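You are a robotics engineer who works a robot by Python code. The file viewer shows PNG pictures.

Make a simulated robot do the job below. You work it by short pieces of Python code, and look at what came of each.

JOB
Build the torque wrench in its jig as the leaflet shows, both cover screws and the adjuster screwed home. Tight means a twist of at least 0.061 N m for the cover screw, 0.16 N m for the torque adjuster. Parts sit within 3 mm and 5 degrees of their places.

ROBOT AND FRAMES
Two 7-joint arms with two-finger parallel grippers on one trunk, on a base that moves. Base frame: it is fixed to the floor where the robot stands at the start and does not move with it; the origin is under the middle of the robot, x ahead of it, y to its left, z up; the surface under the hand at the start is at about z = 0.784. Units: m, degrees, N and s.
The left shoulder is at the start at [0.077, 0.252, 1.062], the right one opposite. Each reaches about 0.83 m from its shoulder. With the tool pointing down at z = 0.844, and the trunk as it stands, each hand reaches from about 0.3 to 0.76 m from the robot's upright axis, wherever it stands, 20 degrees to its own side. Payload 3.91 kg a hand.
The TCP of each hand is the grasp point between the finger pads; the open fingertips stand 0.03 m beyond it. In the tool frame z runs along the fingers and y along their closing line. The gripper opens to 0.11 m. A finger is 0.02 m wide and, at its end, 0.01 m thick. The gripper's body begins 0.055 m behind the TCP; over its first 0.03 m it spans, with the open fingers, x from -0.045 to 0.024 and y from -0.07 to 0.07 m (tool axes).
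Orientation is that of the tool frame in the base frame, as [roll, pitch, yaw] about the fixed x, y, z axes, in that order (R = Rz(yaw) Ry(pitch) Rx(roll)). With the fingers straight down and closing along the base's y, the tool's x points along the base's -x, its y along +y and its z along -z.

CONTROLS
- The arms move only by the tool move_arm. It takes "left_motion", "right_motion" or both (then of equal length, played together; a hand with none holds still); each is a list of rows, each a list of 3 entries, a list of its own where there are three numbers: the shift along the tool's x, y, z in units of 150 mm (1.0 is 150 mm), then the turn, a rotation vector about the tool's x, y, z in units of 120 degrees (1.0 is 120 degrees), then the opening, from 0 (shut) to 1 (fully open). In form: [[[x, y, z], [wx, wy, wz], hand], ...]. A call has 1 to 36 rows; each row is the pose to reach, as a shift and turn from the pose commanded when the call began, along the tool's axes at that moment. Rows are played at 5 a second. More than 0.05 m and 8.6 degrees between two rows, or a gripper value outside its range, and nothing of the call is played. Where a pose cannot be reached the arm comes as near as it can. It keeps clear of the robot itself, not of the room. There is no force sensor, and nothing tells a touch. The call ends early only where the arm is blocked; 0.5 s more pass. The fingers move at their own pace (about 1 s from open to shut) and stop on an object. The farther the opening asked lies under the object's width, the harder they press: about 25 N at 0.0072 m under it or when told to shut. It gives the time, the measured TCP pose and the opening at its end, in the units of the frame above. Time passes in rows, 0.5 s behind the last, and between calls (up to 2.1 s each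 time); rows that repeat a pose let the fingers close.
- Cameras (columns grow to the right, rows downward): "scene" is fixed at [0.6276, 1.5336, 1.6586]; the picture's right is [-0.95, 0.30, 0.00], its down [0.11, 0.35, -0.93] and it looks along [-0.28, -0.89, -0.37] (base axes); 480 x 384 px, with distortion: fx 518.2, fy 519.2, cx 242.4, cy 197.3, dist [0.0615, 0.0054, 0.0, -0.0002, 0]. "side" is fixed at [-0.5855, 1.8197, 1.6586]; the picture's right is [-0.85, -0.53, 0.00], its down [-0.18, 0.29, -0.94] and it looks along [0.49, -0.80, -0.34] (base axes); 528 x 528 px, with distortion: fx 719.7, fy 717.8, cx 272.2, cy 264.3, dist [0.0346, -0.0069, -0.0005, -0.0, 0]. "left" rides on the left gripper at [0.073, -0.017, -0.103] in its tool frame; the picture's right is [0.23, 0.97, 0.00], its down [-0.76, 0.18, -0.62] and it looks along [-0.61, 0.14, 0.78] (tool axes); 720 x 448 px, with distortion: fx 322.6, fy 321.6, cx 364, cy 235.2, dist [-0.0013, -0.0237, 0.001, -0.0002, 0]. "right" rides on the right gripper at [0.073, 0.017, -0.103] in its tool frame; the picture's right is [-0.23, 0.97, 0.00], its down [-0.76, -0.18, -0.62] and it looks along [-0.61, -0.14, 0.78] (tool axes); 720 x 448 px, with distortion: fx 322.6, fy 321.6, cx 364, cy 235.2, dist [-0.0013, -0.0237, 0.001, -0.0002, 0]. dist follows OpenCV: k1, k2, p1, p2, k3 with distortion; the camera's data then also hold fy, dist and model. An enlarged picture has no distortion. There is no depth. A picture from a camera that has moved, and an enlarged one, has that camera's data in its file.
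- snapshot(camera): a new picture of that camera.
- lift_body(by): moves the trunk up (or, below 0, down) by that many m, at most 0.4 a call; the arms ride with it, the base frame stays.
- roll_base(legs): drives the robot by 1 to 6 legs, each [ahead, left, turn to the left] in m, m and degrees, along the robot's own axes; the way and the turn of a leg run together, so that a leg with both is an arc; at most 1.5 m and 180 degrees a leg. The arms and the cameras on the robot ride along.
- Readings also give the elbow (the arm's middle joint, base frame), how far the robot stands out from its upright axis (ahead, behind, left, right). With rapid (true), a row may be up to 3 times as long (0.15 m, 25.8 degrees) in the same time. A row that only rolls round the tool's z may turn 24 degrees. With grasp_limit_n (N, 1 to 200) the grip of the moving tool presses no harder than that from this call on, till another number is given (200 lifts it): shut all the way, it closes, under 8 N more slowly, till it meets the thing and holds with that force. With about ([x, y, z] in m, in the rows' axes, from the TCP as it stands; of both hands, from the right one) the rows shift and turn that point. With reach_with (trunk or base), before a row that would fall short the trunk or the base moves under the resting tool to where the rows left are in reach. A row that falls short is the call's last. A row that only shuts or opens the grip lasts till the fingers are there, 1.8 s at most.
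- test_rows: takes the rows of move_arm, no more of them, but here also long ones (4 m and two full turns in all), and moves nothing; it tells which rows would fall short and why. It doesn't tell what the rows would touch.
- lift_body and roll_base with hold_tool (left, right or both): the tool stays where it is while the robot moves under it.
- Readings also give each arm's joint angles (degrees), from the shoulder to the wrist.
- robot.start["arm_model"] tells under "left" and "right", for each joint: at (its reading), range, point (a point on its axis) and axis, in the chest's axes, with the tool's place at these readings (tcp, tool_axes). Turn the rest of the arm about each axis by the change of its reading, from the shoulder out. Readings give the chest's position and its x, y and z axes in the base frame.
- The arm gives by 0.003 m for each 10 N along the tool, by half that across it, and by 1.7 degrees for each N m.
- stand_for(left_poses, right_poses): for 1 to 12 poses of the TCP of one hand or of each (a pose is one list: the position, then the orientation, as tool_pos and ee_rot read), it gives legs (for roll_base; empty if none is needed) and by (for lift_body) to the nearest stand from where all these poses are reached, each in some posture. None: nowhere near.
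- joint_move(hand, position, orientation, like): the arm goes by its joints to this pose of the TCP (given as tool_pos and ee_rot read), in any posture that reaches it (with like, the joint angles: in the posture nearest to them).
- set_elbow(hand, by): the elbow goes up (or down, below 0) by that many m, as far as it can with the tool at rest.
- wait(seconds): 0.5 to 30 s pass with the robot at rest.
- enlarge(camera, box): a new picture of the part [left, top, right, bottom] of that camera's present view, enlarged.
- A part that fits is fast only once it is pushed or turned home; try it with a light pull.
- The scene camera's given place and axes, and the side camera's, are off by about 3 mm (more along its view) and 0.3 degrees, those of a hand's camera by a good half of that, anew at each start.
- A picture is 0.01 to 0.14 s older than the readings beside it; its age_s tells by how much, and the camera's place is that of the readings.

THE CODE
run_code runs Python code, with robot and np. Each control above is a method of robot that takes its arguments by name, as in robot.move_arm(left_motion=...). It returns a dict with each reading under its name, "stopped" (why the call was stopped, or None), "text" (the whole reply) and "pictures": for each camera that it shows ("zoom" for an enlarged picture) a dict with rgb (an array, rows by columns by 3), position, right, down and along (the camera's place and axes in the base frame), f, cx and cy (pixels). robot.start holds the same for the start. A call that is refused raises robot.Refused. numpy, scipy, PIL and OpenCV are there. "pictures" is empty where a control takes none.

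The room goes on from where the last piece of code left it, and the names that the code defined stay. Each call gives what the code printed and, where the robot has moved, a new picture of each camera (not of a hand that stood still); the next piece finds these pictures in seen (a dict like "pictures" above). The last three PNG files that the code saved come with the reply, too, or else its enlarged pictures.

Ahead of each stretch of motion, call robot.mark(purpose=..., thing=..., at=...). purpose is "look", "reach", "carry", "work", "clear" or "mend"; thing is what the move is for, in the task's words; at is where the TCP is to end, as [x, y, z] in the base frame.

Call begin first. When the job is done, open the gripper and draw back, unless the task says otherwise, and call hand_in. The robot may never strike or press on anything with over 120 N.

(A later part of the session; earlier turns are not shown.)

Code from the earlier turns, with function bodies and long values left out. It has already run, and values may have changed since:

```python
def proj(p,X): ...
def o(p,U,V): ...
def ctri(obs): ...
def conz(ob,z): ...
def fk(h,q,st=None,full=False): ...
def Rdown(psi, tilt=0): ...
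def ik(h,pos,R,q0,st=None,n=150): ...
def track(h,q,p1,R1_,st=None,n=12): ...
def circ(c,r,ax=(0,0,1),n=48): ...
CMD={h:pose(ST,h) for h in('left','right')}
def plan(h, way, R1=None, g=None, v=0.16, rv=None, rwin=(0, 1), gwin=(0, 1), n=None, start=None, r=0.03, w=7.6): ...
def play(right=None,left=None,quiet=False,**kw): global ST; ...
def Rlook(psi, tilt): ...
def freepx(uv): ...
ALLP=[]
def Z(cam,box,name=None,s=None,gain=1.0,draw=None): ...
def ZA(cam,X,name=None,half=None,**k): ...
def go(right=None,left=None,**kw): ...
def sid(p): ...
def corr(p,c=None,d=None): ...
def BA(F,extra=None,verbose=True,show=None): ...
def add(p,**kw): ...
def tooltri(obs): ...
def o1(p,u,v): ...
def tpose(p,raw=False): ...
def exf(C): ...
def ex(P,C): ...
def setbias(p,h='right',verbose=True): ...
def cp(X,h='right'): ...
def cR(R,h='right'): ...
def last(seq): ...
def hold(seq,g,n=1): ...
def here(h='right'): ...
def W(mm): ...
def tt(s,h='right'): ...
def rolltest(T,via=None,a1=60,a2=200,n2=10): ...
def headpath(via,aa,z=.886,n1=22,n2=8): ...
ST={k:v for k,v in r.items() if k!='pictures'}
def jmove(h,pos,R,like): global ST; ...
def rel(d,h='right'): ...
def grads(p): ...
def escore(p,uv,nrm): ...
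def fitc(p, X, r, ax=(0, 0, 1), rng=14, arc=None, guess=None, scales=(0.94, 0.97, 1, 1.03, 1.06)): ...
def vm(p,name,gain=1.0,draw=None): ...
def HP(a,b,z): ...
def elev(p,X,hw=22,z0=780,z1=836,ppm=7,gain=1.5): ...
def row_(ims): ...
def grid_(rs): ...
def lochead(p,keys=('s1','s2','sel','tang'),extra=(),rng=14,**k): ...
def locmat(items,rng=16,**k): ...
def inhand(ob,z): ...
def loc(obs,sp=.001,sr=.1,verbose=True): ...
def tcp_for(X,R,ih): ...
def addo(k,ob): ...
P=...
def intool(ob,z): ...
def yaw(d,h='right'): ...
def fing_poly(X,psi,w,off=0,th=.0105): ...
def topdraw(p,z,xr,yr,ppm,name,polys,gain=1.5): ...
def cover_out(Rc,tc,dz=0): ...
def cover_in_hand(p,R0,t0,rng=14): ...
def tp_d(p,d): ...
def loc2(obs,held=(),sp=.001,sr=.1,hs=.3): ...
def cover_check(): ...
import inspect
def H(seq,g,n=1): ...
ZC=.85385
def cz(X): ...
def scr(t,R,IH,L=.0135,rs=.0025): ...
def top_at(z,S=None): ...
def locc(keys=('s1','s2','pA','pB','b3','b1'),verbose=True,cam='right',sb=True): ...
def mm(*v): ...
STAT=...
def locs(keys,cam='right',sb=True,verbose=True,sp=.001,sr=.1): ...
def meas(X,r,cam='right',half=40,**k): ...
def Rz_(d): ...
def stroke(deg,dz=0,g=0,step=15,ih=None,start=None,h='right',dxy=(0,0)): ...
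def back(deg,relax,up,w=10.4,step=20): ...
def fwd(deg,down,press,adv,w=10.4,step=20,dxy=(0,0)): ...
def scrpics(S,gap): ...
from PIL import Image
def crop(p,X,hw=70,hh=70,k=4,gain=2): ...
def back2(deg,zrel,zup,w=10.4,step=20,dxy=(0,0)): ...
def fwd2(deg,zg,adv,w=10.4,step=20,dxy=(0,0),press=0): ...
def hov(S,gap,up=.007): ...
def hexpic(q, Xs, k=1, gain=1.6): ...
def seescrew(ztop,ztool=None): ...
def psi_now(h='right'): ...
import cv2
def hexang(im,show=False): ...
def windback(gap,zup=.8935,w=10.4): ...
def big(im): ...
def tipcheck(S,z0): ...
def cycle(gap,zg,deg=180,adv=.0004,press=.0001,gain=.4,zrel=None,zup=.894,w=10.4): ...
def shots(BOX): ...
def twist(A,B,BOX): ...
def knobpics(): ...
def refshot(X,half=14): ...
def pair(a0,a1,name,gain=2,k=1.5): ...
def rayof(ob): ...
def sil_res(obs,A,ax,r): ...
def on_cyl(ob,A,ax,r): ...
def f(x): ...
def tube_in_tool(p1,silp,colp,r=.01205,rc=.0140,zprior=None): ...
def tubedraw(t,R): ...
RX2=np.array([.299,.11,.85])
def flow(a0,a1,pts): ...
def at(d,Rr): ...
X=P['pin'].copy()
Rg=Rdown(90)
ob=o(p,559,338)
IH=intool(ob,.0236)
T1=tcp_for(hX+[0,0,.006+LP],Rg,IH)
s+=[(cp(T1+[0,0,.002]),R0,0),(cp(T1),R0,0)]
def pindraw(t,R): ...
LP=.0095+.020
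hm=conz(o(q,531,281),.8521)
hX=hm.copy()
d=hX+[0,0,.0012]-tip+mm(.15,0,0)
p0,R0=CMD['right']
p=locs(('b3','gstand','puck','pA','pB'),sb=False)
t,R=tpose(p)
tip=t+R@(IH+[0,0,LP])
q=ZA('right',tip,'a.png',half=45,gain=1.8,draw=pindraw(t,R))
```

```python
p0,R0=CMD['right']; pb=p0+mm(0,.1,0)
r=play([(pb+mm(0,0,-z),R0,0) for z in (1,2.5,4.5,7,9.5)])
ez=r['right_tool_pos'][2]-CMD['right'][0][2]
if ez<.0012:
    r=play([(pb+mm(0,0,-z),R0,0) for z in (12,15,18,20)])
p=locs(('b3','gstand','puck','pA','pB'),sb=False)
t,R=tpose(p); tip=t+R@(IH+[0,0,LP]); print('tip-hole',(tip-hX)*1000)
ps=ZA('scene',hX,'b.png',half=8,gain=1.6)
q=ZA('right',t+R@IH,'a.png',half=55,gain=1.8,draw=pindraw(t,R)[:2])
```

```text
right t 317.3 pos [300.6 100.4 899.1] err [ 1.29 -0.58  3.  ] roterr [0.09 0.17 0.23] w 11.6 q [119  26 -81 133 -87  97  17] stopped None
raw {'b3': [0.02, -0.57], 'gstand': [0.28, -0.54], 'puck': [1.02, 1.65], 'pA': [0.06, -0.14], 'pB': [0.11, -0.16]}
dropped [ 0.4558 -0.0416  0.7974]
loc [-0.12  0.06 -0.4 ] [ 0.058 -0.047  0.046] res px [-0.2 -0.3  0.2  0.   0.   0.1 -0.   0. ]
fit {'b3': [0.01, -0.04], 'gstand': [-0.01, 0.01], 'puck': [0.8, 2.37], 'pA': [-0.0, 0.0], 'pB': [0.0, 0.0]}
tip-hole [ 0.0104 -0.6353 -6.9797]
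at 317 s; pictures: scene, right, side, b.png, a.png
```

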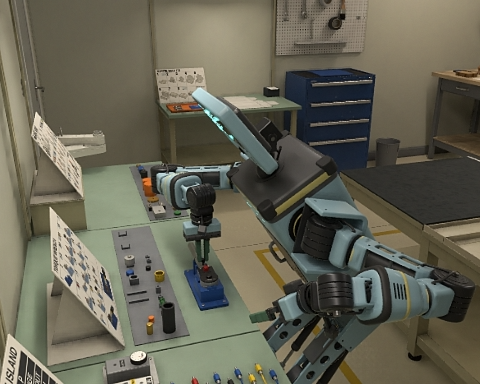

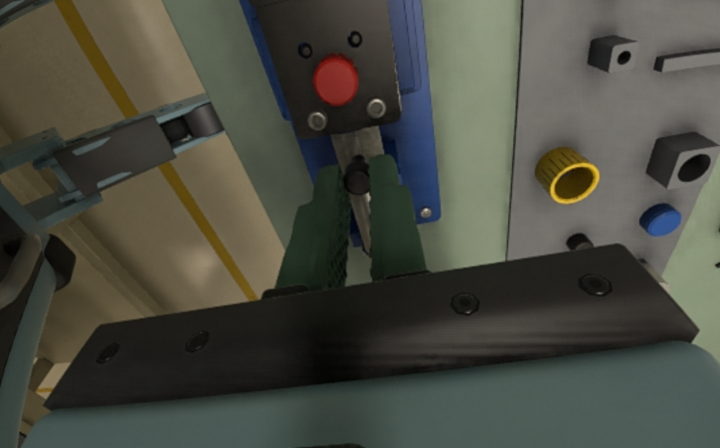

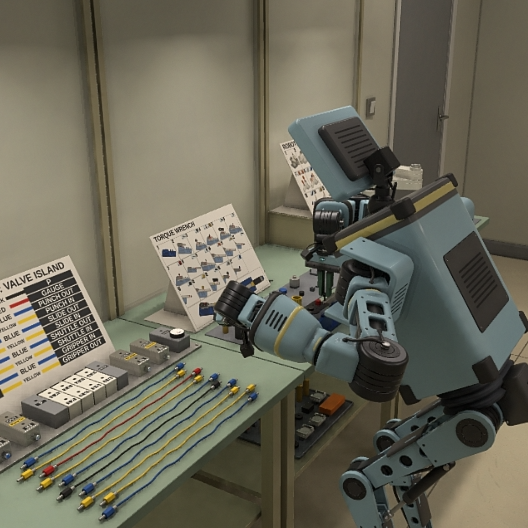

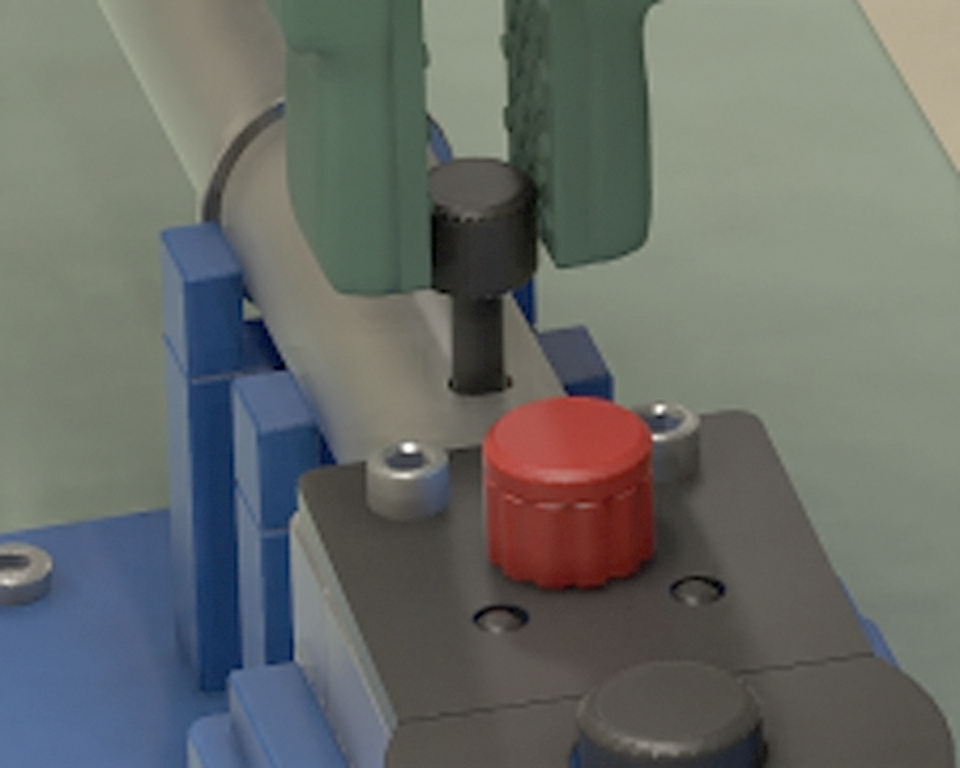

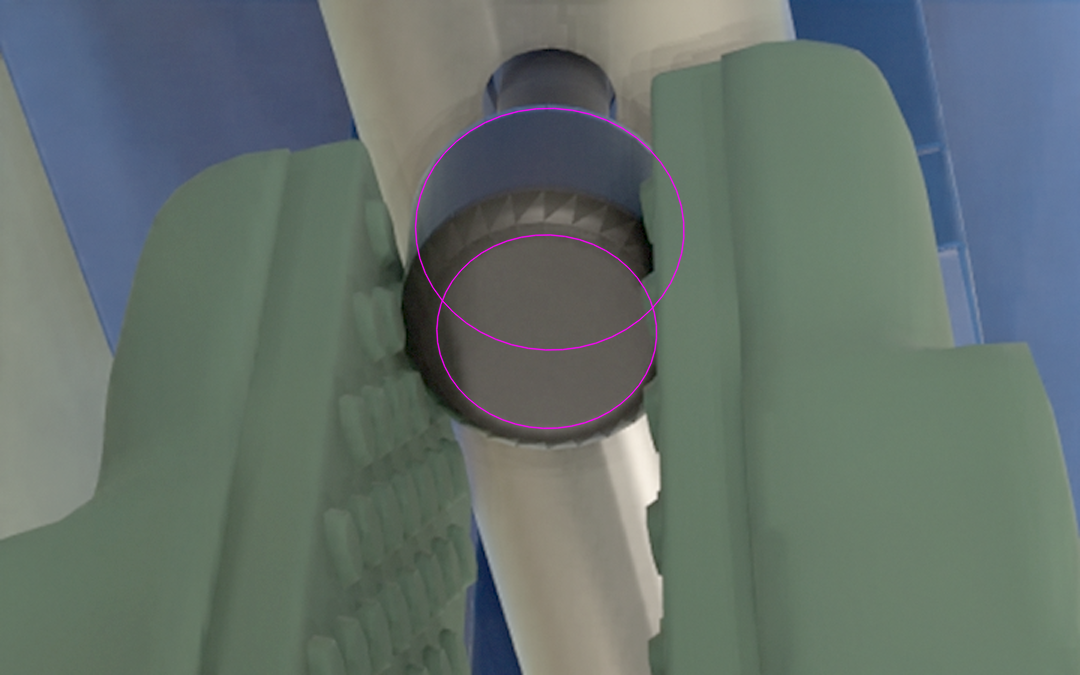

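```python
pb=pb+mm(-.7,.5,0)
r=play([(pb+mm(.35,-.25,-8.3),R0,0),(pb+mm(0,0,-8.3),R0,0),(pb+mm(0,0,-9.5),R0,0),(pb+mm(0,0,-10.5),R0,0)])
p=locs(('b3','gstand','pA','pB'),sb=False)
t,R=tpose(p); tip=t+R@(IH+[0,0,LP]); print('tip-hole',(tip-hX)*1000)
ps=ZA('scene',hX,'b.png',half=8,gain=1.6)
q=ZA('right',t+R@IH,'a.png',half=55,gain=1.8,draw=pindraw(t,R)[:2])
```

```text
right t 318.5 pos [300.1 100.6 896.5] err [ 1.49 -0.88  1.4 ] roterr [0.09 0.07 0.23] w 11.6 q [119  26 -82 133 -88  97  17] stopped None
raw {'b3': [0.56, 1.36], 'gstand': [0.2, 0.82], 'pA': [0.45, 0.51], 'pB': [0.64, 0.44]}
loc [-0.51 -0.23  0.06] [-0.368  0.053  0.052] res px [-0.6  1.   0.2 -0.4  2.2  0.1 -1.4 -0.3]
fit {'b3': [0.06, 0.1], 'gstand': [0.0, -0.04], 'pA': [-0.09, 0.02], 'pB': [0.06, -0.02]}
tip-hole [ 0.174   0.5387 -8.7365]
at 319 s; pictures: scene, side, b.png, a.png
```

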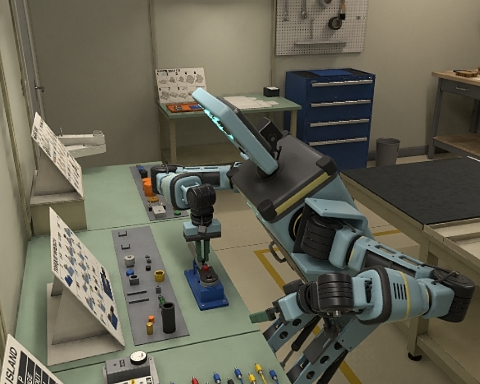

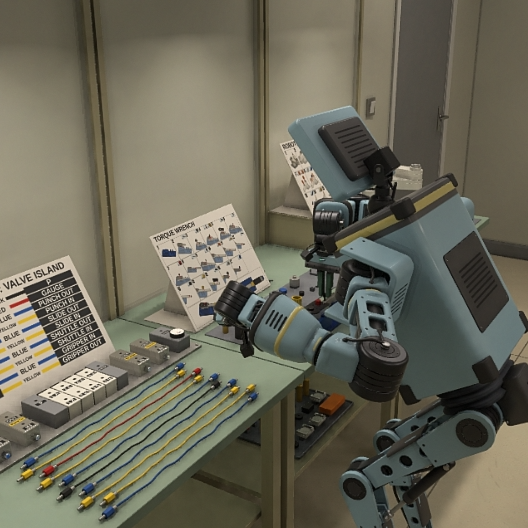

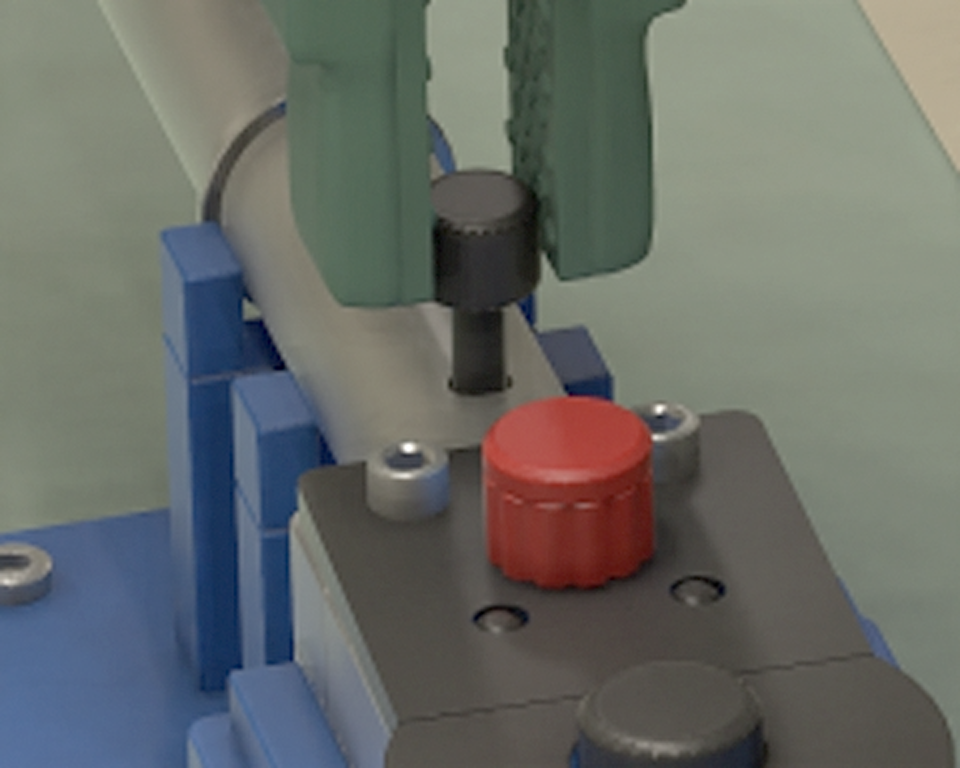

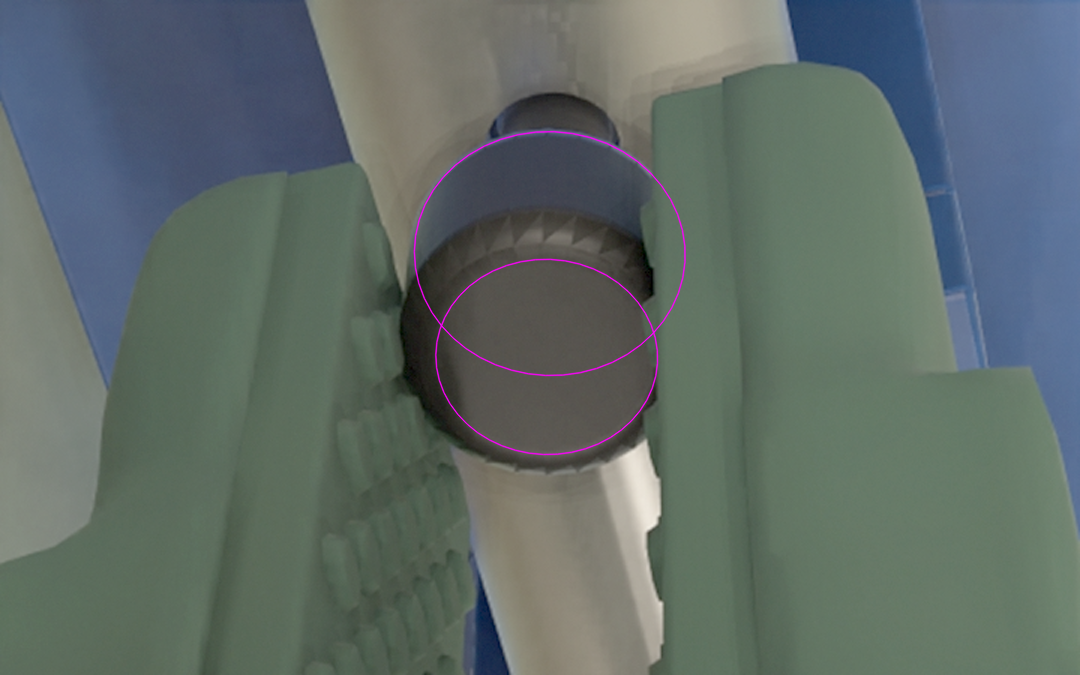

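```python
robot.mark(purpose='work',thing='pivot pin',at=[.2988,.1005,.8852])
pb=pb+mm(0,-.2,0)
r=play([(pb+mm(0,0,-z),R0,0) for z in (12,14.5,17,19.5,22,23.5)])
p=locs(('b3','gstand','pA','pB'),sb=False)
t,R=tpose(p); tip=t+R@(IH+[0,0,LP]); print('tip-hole',(tip-hX)*1000)
ps=ZA('scene',hX,'b.png',half=8,gain=1.6)
q=ZA('right',t+R@IH,'a.png',half=55,gain=1.8,draw=pindraw(t,R)[:2])
```

```text
right t 320.1 pos [299.2 100.4 883.7] err [ 0.59 -0.88  1.6 ] roterr [-0.01 -0.03  0.13] w 11.6 q [118  26 -83 133 -90  97  17] stopped None
raw {'b3': [1.27, 0.32], 'gstand': [0.95, 0.22], 'pA': [0.74, 0.22], 'pB': [0.72, 0.37]}
dropped [0.3321 0.0206 0.7929]
loc [-0.72 -0.3   0.05] [ 0.045  0.033 -0.027] res px [-0.  -0.2 -0.5 -1.7  0.5  2. ]
fit {'b3': [0.45, 0.09], 'gstand': [0.01, -0.02], 'pA': [0.0, -0.06], 'pB': [-0.0, 0.07]}
tip-hole [  0.7983  -0.2731 -19.9459]
at 320 s; pictures: scene, right, side, b.png, a.png
```

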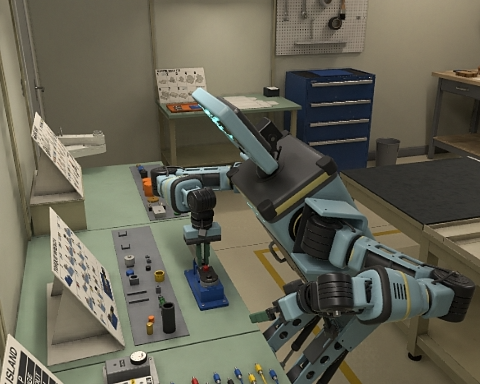

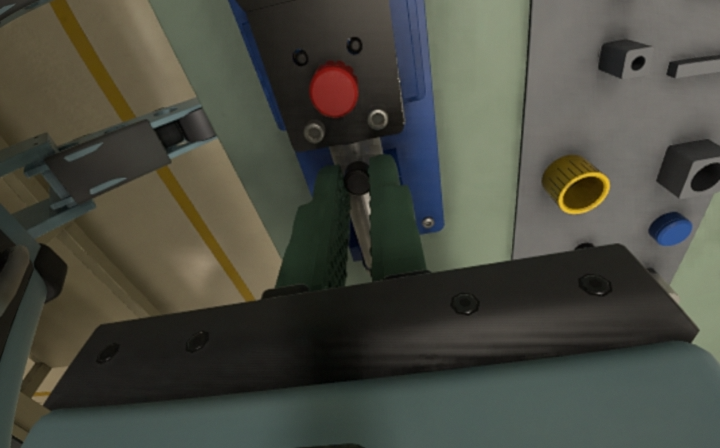

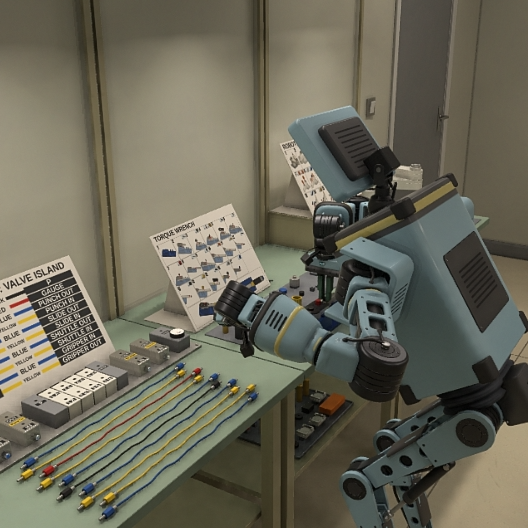

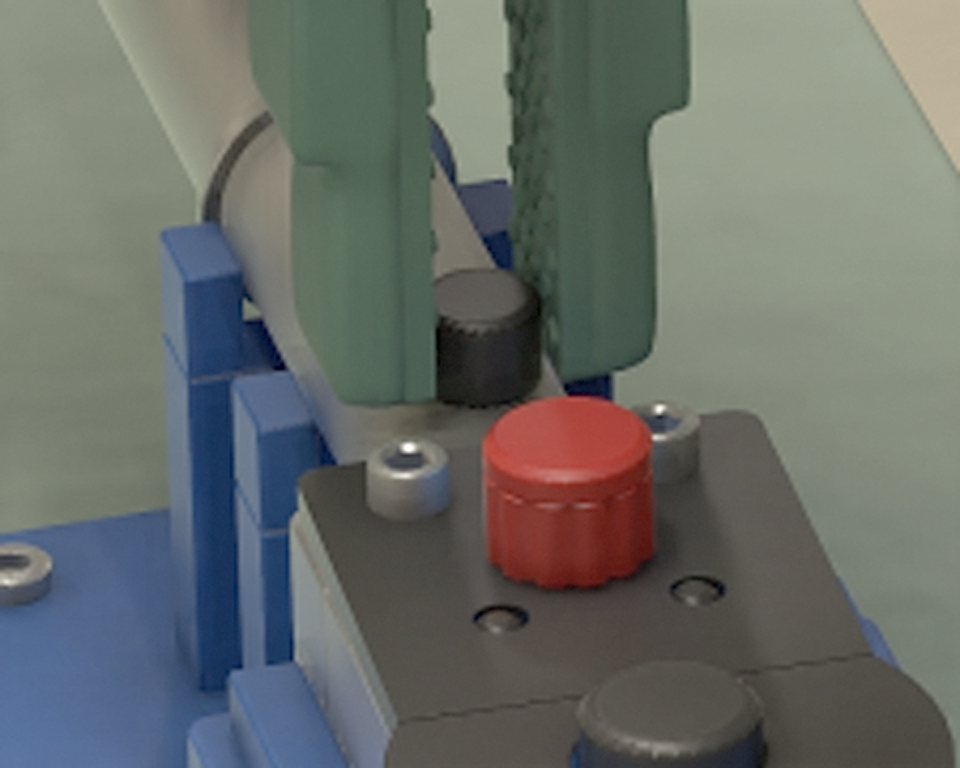

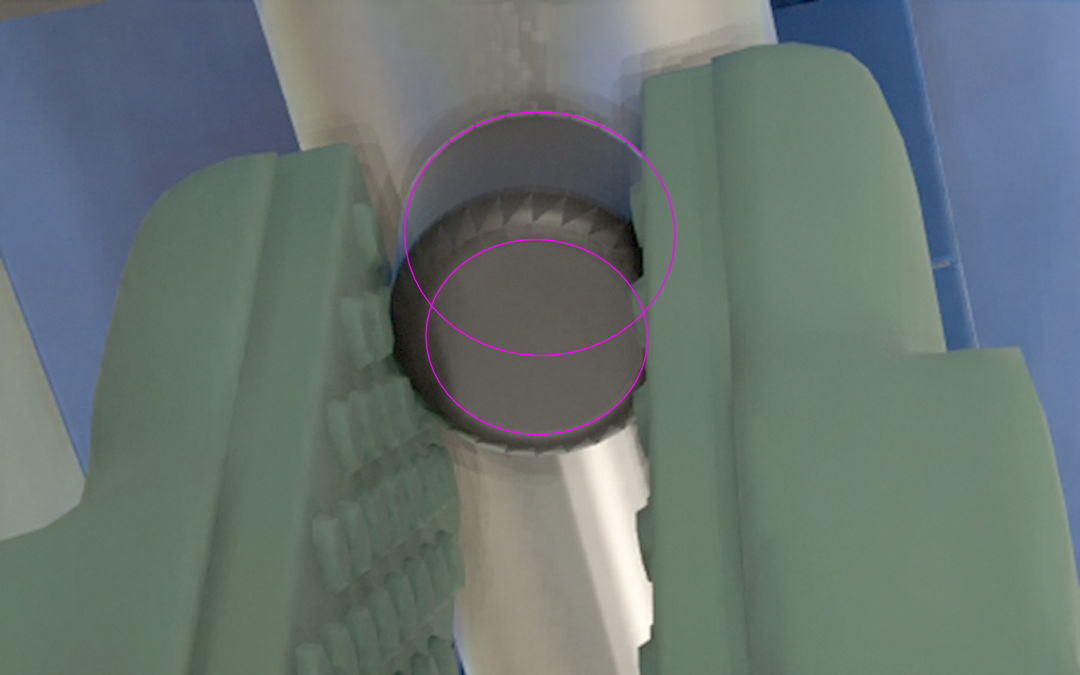

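```python
zb=pb.copy(); zb[2]=.8840
r=play([(zb+mm(0,0,z),R0,0) for z in (-3.5,-5.5,-7,-7)])
a0=refshot(RX2); zp=r['right_tool_pos'][2]
q=ZA('right',t+R@IH,'b.png',half=55,gain=1.8)
ps=ZA('scene',hX,'c.png',half=8,gain=1.6)
```

```text
right t 321.0 pos [298.3 101.2 883. ] err [-0.31 -0.08  6.  ] roterr [ 0.19 -0.03  0.33] w 11.7 q [117  26 -83 133 -90  97  16] stopped None
at 321 s; pictures: scene, side, b.png, c.png
```

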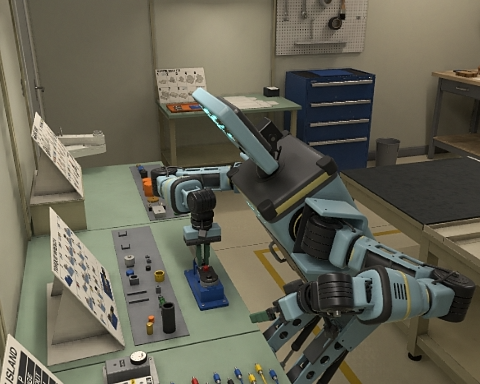

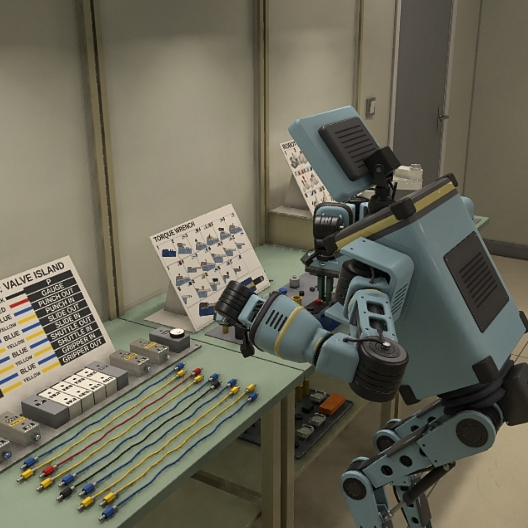

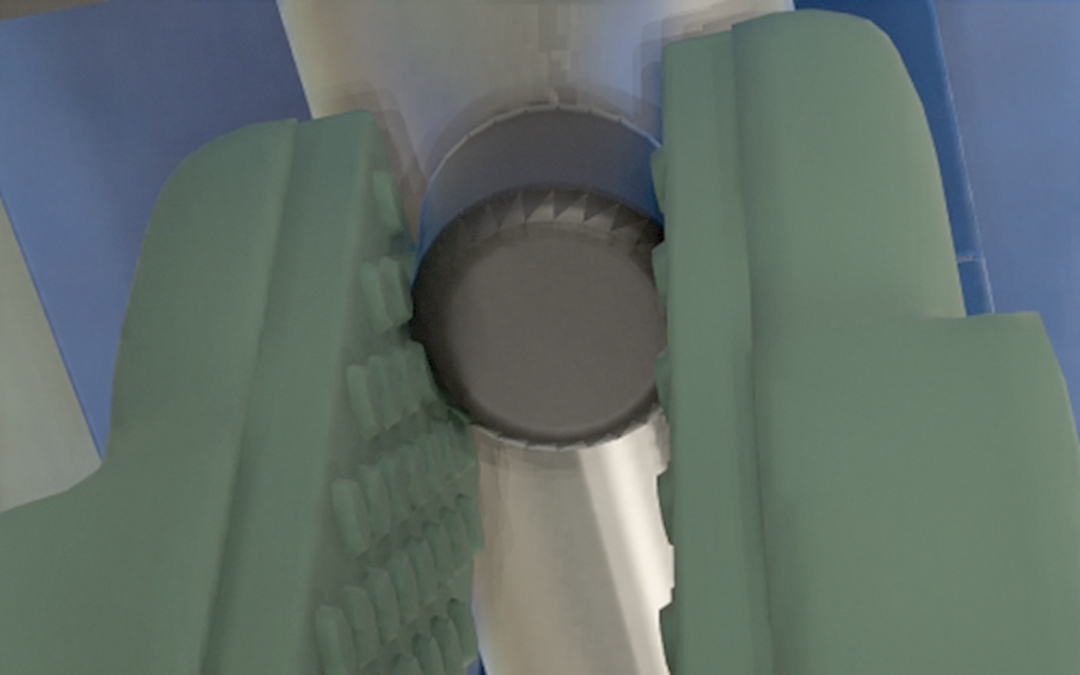

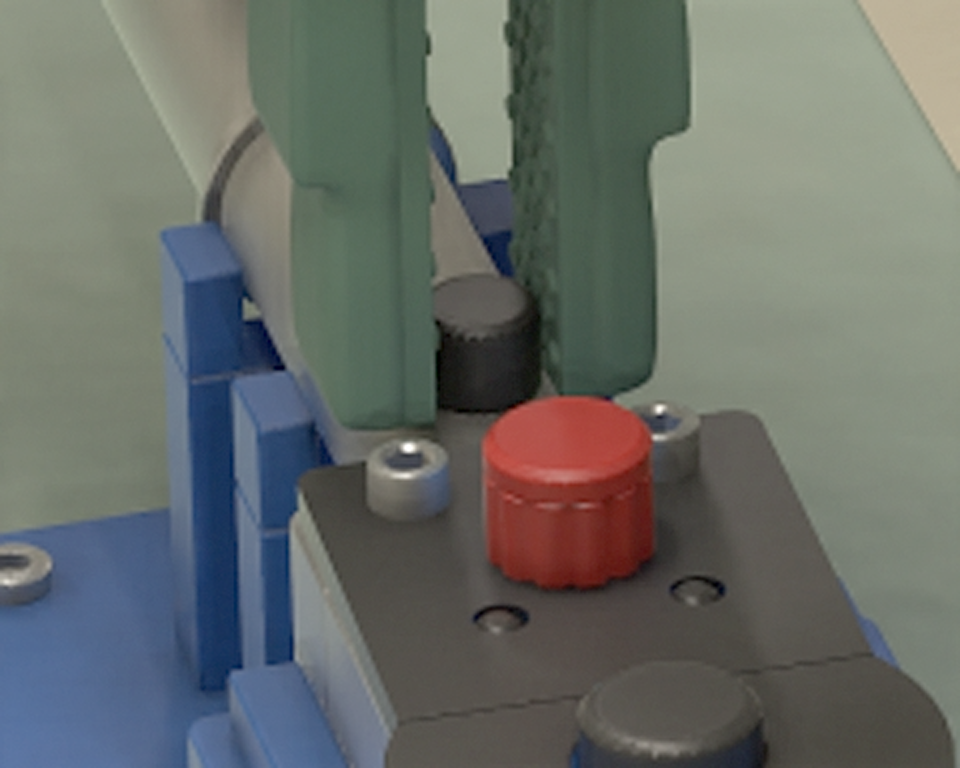

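```python
zb[2]=.8825
r=play([(zb+mm(0,0,z),R0,0) for z in (-2.5,0,1.6,2.6,2.6)])
a1=refshot(RX2); pair(a0,a1,'a.png',gain=1.6)
flow(a0,a1,{'knob':[.299,.1427,.866],'s1':[.312,.128,.858],'pin':[.2988,.108,.8605],'collar':[.309,.036,.850],'finger':[.313,.11,.853]})
```

```text
right t 322.0 pos [297.9 101.2 883.1] err [-0.71 -0.08 -2.  ] roterr [0.09 0.07 0.23] w 11.6 q [117  26 -83 133 -90  97  17] stopped None
{'knob': [1.100000023841858, -0.20000000298023224], 's1': [1.7000000476837158, -0.30000001192092896], 'pin': [1.899999976158142, -0.800000011920929], 'collar': [2.299999952316284, 0.5], 'finger': [1.7999999523162842, 0.20000000298023224]}
at 322 s; pictures: scene, side, a.png
```

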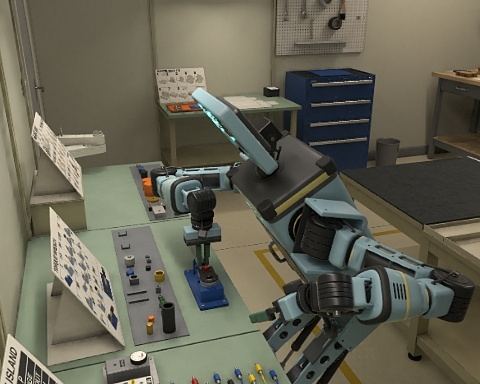

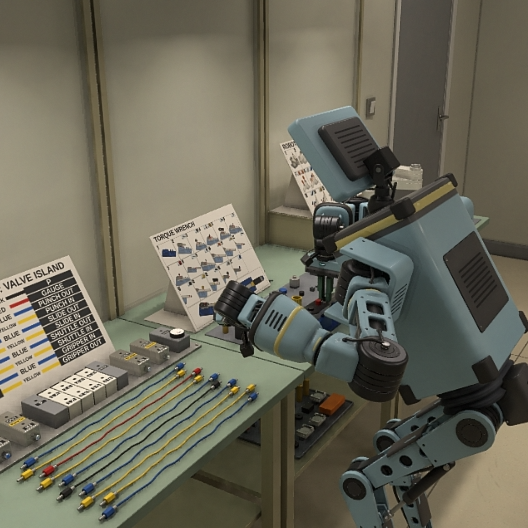

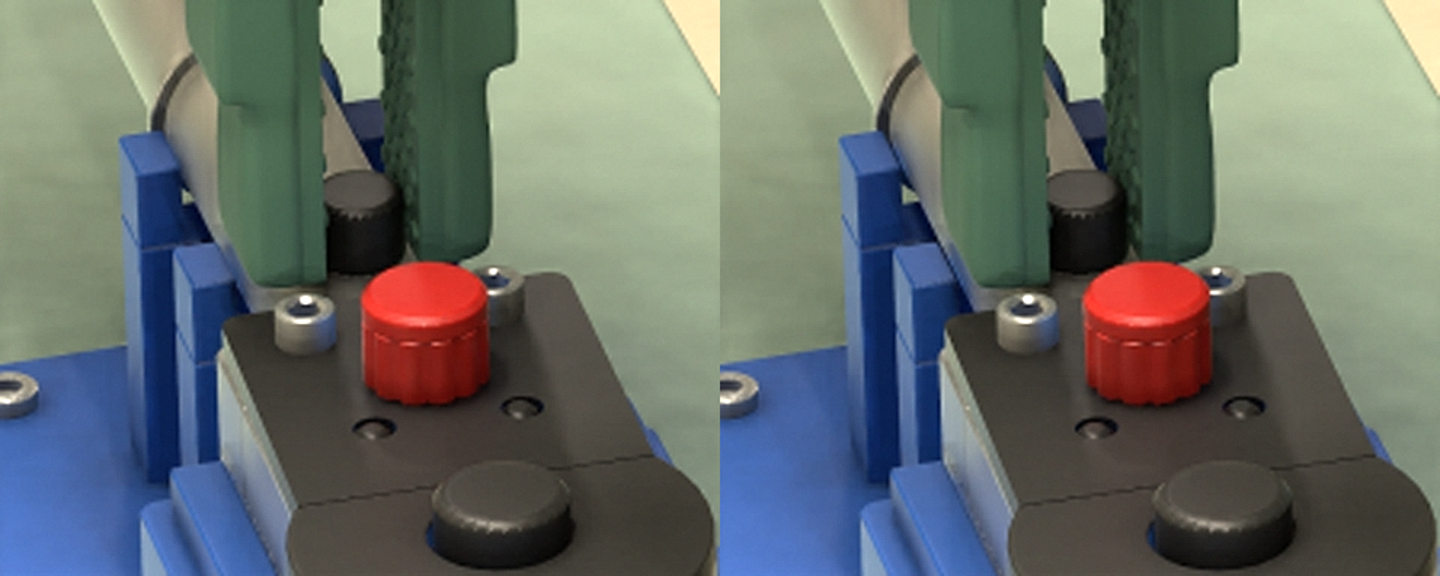

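```python
a=ZA('scene',np.array([.496,.285,.80]),'a.png',half=12,gain=1.5)
b=ZA('left',np.array([.490,.259,.792]),'b.png',half=20,gain=1.5)
c=Z('side',[208,238,248,278],'c.png',gain=1.1)
print(Rlook(180,15).round(3)); print(Rdown(90,75).round(3))
```

```text
[[-0.966  0.     0.259]
 [ 0.     1.    -0.   ]
 [-0.259  0.    -0.966]]
[[ 0.     1.     0.   ]
 [ 0.259 -0.     0.966]
 [ 0.966 -0.    -0.259]]
at 322 s; pictures: a.png, b.png, c.png
```

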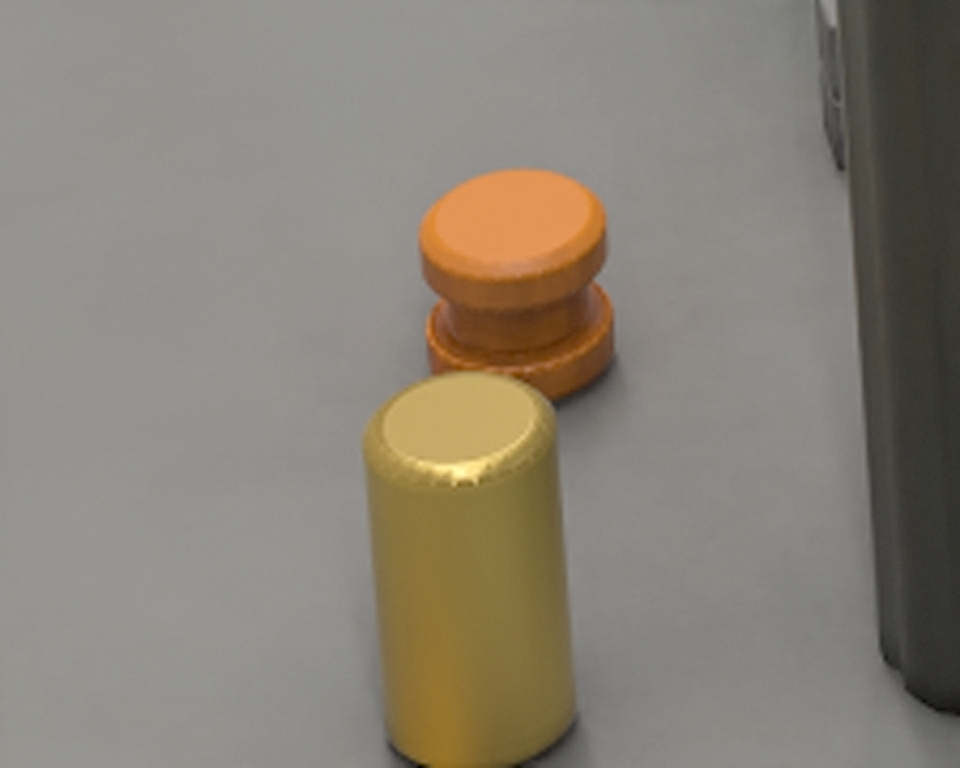

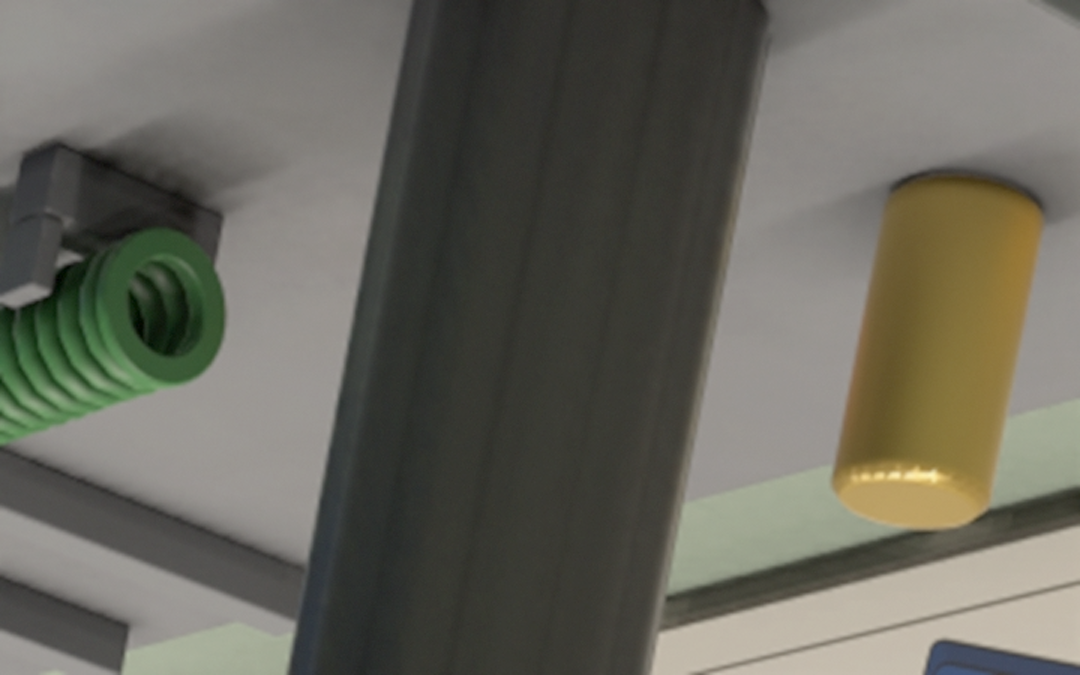

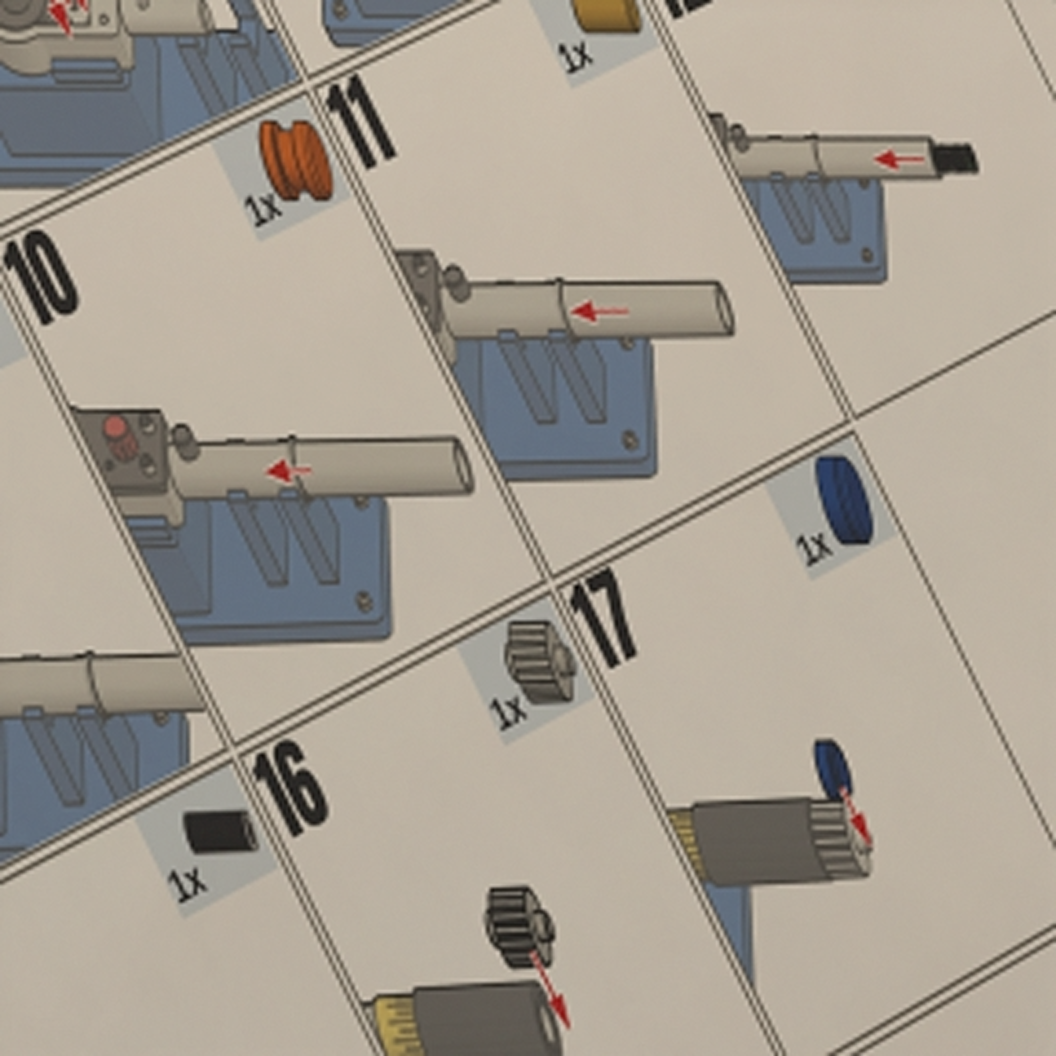

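```python
sA=Z('side',[150,200,275,325],None); sB=Z('scene',[45,205,130,345],None)
c1=ctri([o(sA,684,30),o(sB,274,10)]); c2=ctri([o(sA,1015,720),o(sB,595,375)]); c3=ctri([o(sA,0,307),o(sB,285,362)])
def first(x): return np.array(x[0] if isinstance(x,tuple) else x)
c1,c2,c3=map(first,(c1,c2,c3)); print(c1,c2,c3)
nL=np.cross(c2-c1,c3-c1); nL/=np.linalg.norm(nL)
def onleaf(ob):
    oo,d=rayof(ob); return oo+d*((c1-oo)@nL)/(d@nL)
I11=onleaf(o(sA,683,324)); print(I11)
best=[]
for i,a in enumerate(ALLP):
    try:
        ca=corr(a); v=I11-np.array(ca['position']); dep=v@np.array(ca['along'])
        if dep<=0.02: continue
        uv=np.array(proj(ca,I11)).ravel(); h,w=a['rgb'].shape[:2]
        if 10<uv[0]<w-10 and 10<uv[1]<h-10: best.append((a['f']/dep*abs(v@nL)/np.linalg.norm(v)/1000,i,a['cam'],uv))
    except Exception as e: pass
best.sort(key=lambda b:-b[0]); print([(round(b[0],2),b[1],b[2]) for b in best[:8]])
ims=[crop(ALLP[b[1]],I11,int(18*max(b[0],1.5)),int(14*max(b[0],1.5)),1,gain=1.2) for b in best[:3]]
Image.fromarray(np.hstack([cv2.resize(im,(450,350),interpolation=cv2.INTER_CUBIC) for im in ims])).save('a.png')
l=robot.snapshot(camera='left'); Image.fromarray(l['pictures']['left']['rgb']).save('b.png')
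```

```text
[ 0.7366 -0.0606  1.0438] [ 0.5843 -0.059   0.7858] [0.7244 0.3574 1.0444]
[0.6818 0.0221 0.9551]
[(np.float64(2.27), 0, 'side'), (np.float64(2.27), 1, 'side'), (np.float64(1.71), 12, 'left'), (np.float64(0.8), 408, 'side'), (np.float64(0.8), 516, 'side'), (np.float64(0.2), 409, 'scene'), (np.float64(0.2), 517, 'scene')]
at 322 s; pictures: a.png, b.png
```

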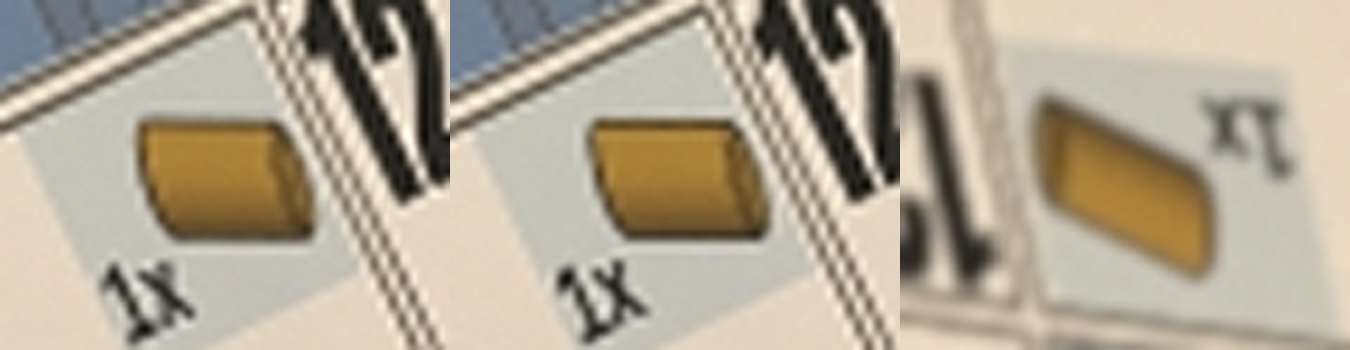

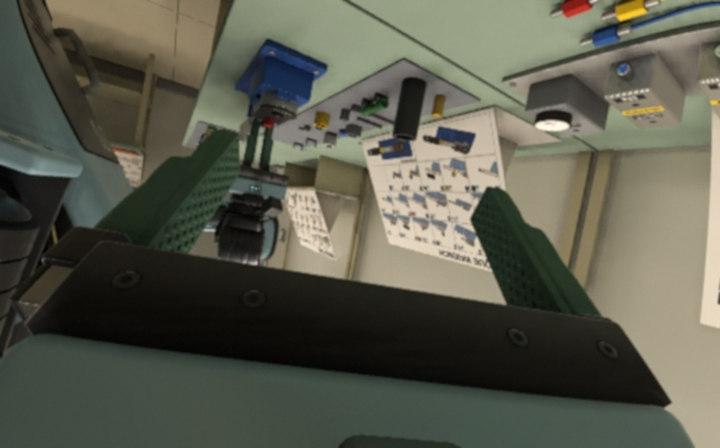

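```python
Xp=np.array([.502,.3126,.7995])
a=ZA('scene',Xp,None,half=12); b=ZA('left',Xp,None,half=20)
def cropk(p,X,hw,hh,k,gain=1.6):
    return crop(p,X,hw,hh,k,gain=gain)
ia=cropk(a,Xp,75,125,3); ib=cropk(b,Xp,95,150,3)[::-1,::-1]
ib=cv2.resize(ib,(int(ib.shape[1]*ia.shape[0]/ib.shape[0]),ia.shape[0]))
Image.fromarray(np.hstack([ia,ib])).save('a.png')
i1=ZA('side',I11,None,half=6); i2=ZA('left',I11,None,half=10)
Image.fromarray(np.hstack([cropk(i1,I11,40,32,8,1.2),cropk(i2,I11,40,32,8,1.2)[::-1,::-1]])).save('b.png')
```

```text
at 322 s; pictures: a.png, b.png
```

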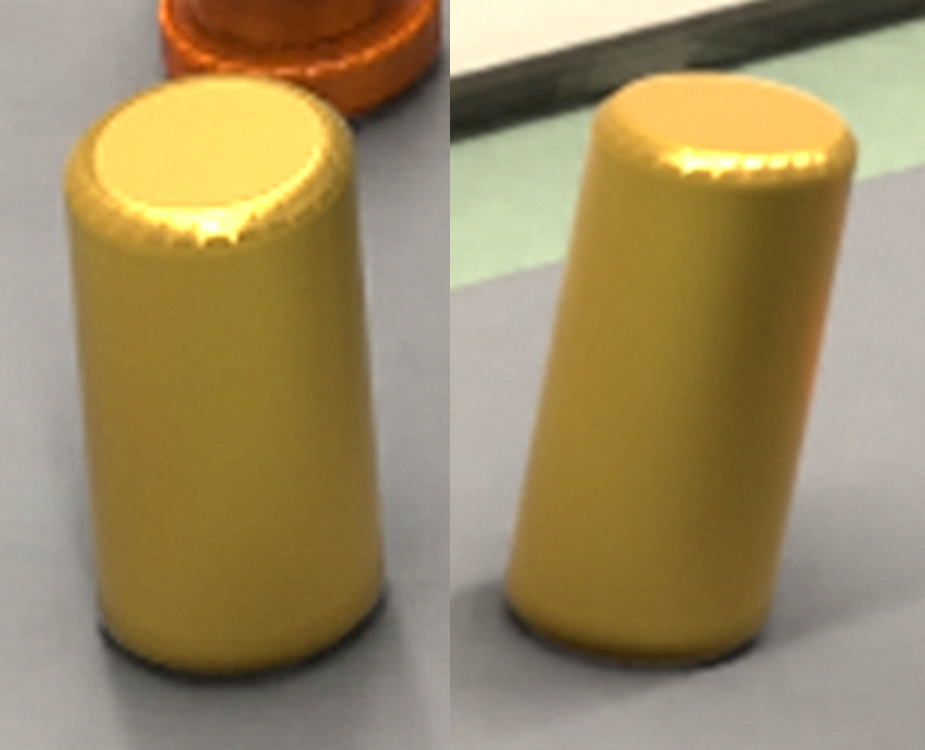

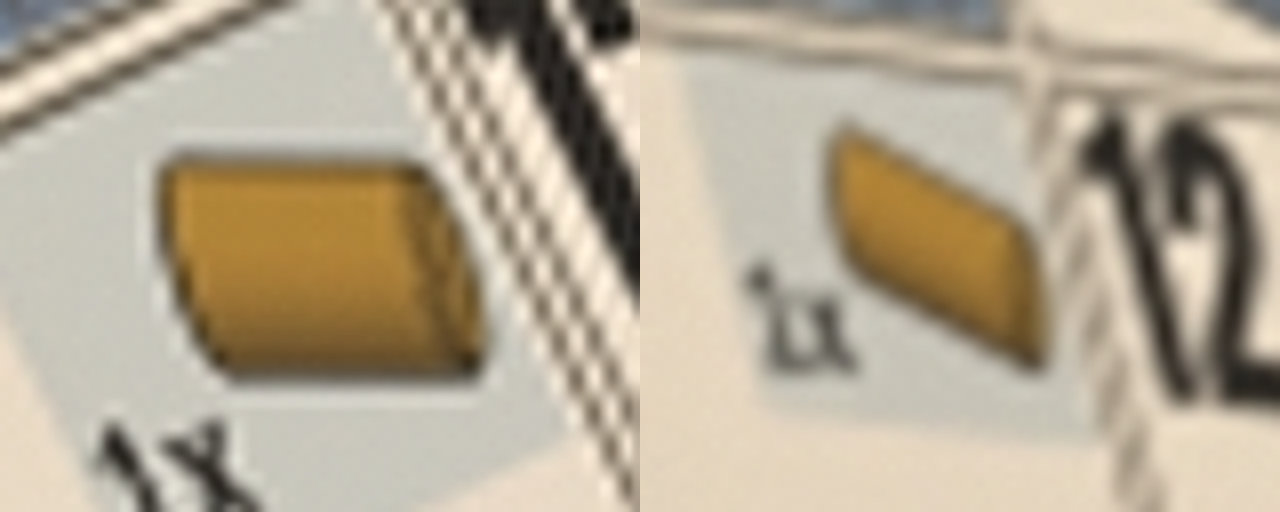

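```python
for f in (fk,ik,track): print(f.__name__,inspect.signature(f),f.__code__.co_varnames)
print(robot.start['arm_model']['right'])
print(ST['right_joint angles'] if 'right_joint angles' in ST else ST.keys())
```

```text
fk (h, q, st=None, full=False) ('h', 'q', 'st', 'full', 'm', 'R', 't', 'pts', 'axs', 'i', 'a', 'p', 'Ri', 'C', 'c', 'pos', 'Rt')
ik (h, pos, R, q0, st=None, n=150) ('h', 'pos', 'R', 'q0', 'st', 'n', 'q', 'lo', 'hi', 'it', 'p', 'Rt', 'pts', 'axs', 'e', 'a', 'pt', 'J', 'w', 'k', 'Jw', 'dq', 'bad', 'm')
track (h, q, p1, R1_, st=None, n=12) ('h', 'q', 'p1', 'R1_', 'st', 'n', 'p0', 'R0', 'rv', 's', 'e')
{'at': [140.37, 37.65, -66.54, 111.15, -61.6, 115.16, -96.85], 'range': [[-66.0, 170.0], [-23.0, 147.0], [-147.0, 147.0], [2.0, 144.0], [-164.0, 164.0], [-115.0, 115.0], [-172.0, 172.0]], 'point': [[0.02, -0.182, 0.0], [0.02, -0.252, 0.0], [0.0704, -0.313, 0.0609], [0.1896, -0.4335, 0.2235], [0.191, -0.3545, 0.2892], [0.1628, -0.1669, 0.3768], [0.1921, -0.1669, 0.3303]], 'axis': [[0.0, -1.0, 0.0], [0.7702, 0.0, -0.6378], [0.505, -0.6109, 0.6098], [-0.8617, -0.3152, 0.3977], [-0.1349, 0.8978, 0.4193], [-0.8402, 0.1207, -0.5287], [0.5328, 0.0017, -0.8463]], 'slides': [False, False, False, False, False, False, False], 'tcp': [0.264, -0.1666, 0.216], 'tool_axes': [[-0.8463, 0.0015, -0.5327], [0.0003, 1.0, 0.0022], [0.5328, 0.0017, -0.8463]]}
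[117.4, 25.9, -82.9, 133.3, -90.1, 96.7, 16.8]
at 322 s; pictures: none, as the robot has not moved
```

```python
a=ZA('scene',mm(400,100,810),'a.png',half=80,gain=1.6)
b=ZA('side',mm(400,100,810),'b.png',half=90,gain=1.6)
s=robot.snapshot(camera='left'); p=s['pictures']['left']; Image.fromarray(p['rgb']).resize((1440,896)).save('c.png')
import os; print(os.listdir('.')[:100], os.getcwd())
```

```text
['now.json', '.link', '.new', 'a.png', '.mark', 'c.png', '.shown', 'printed.txt', 'pics', 'b.png'] /workdir/runs/start0
at 322 s; pictures: a.png, b.png, c.png
```

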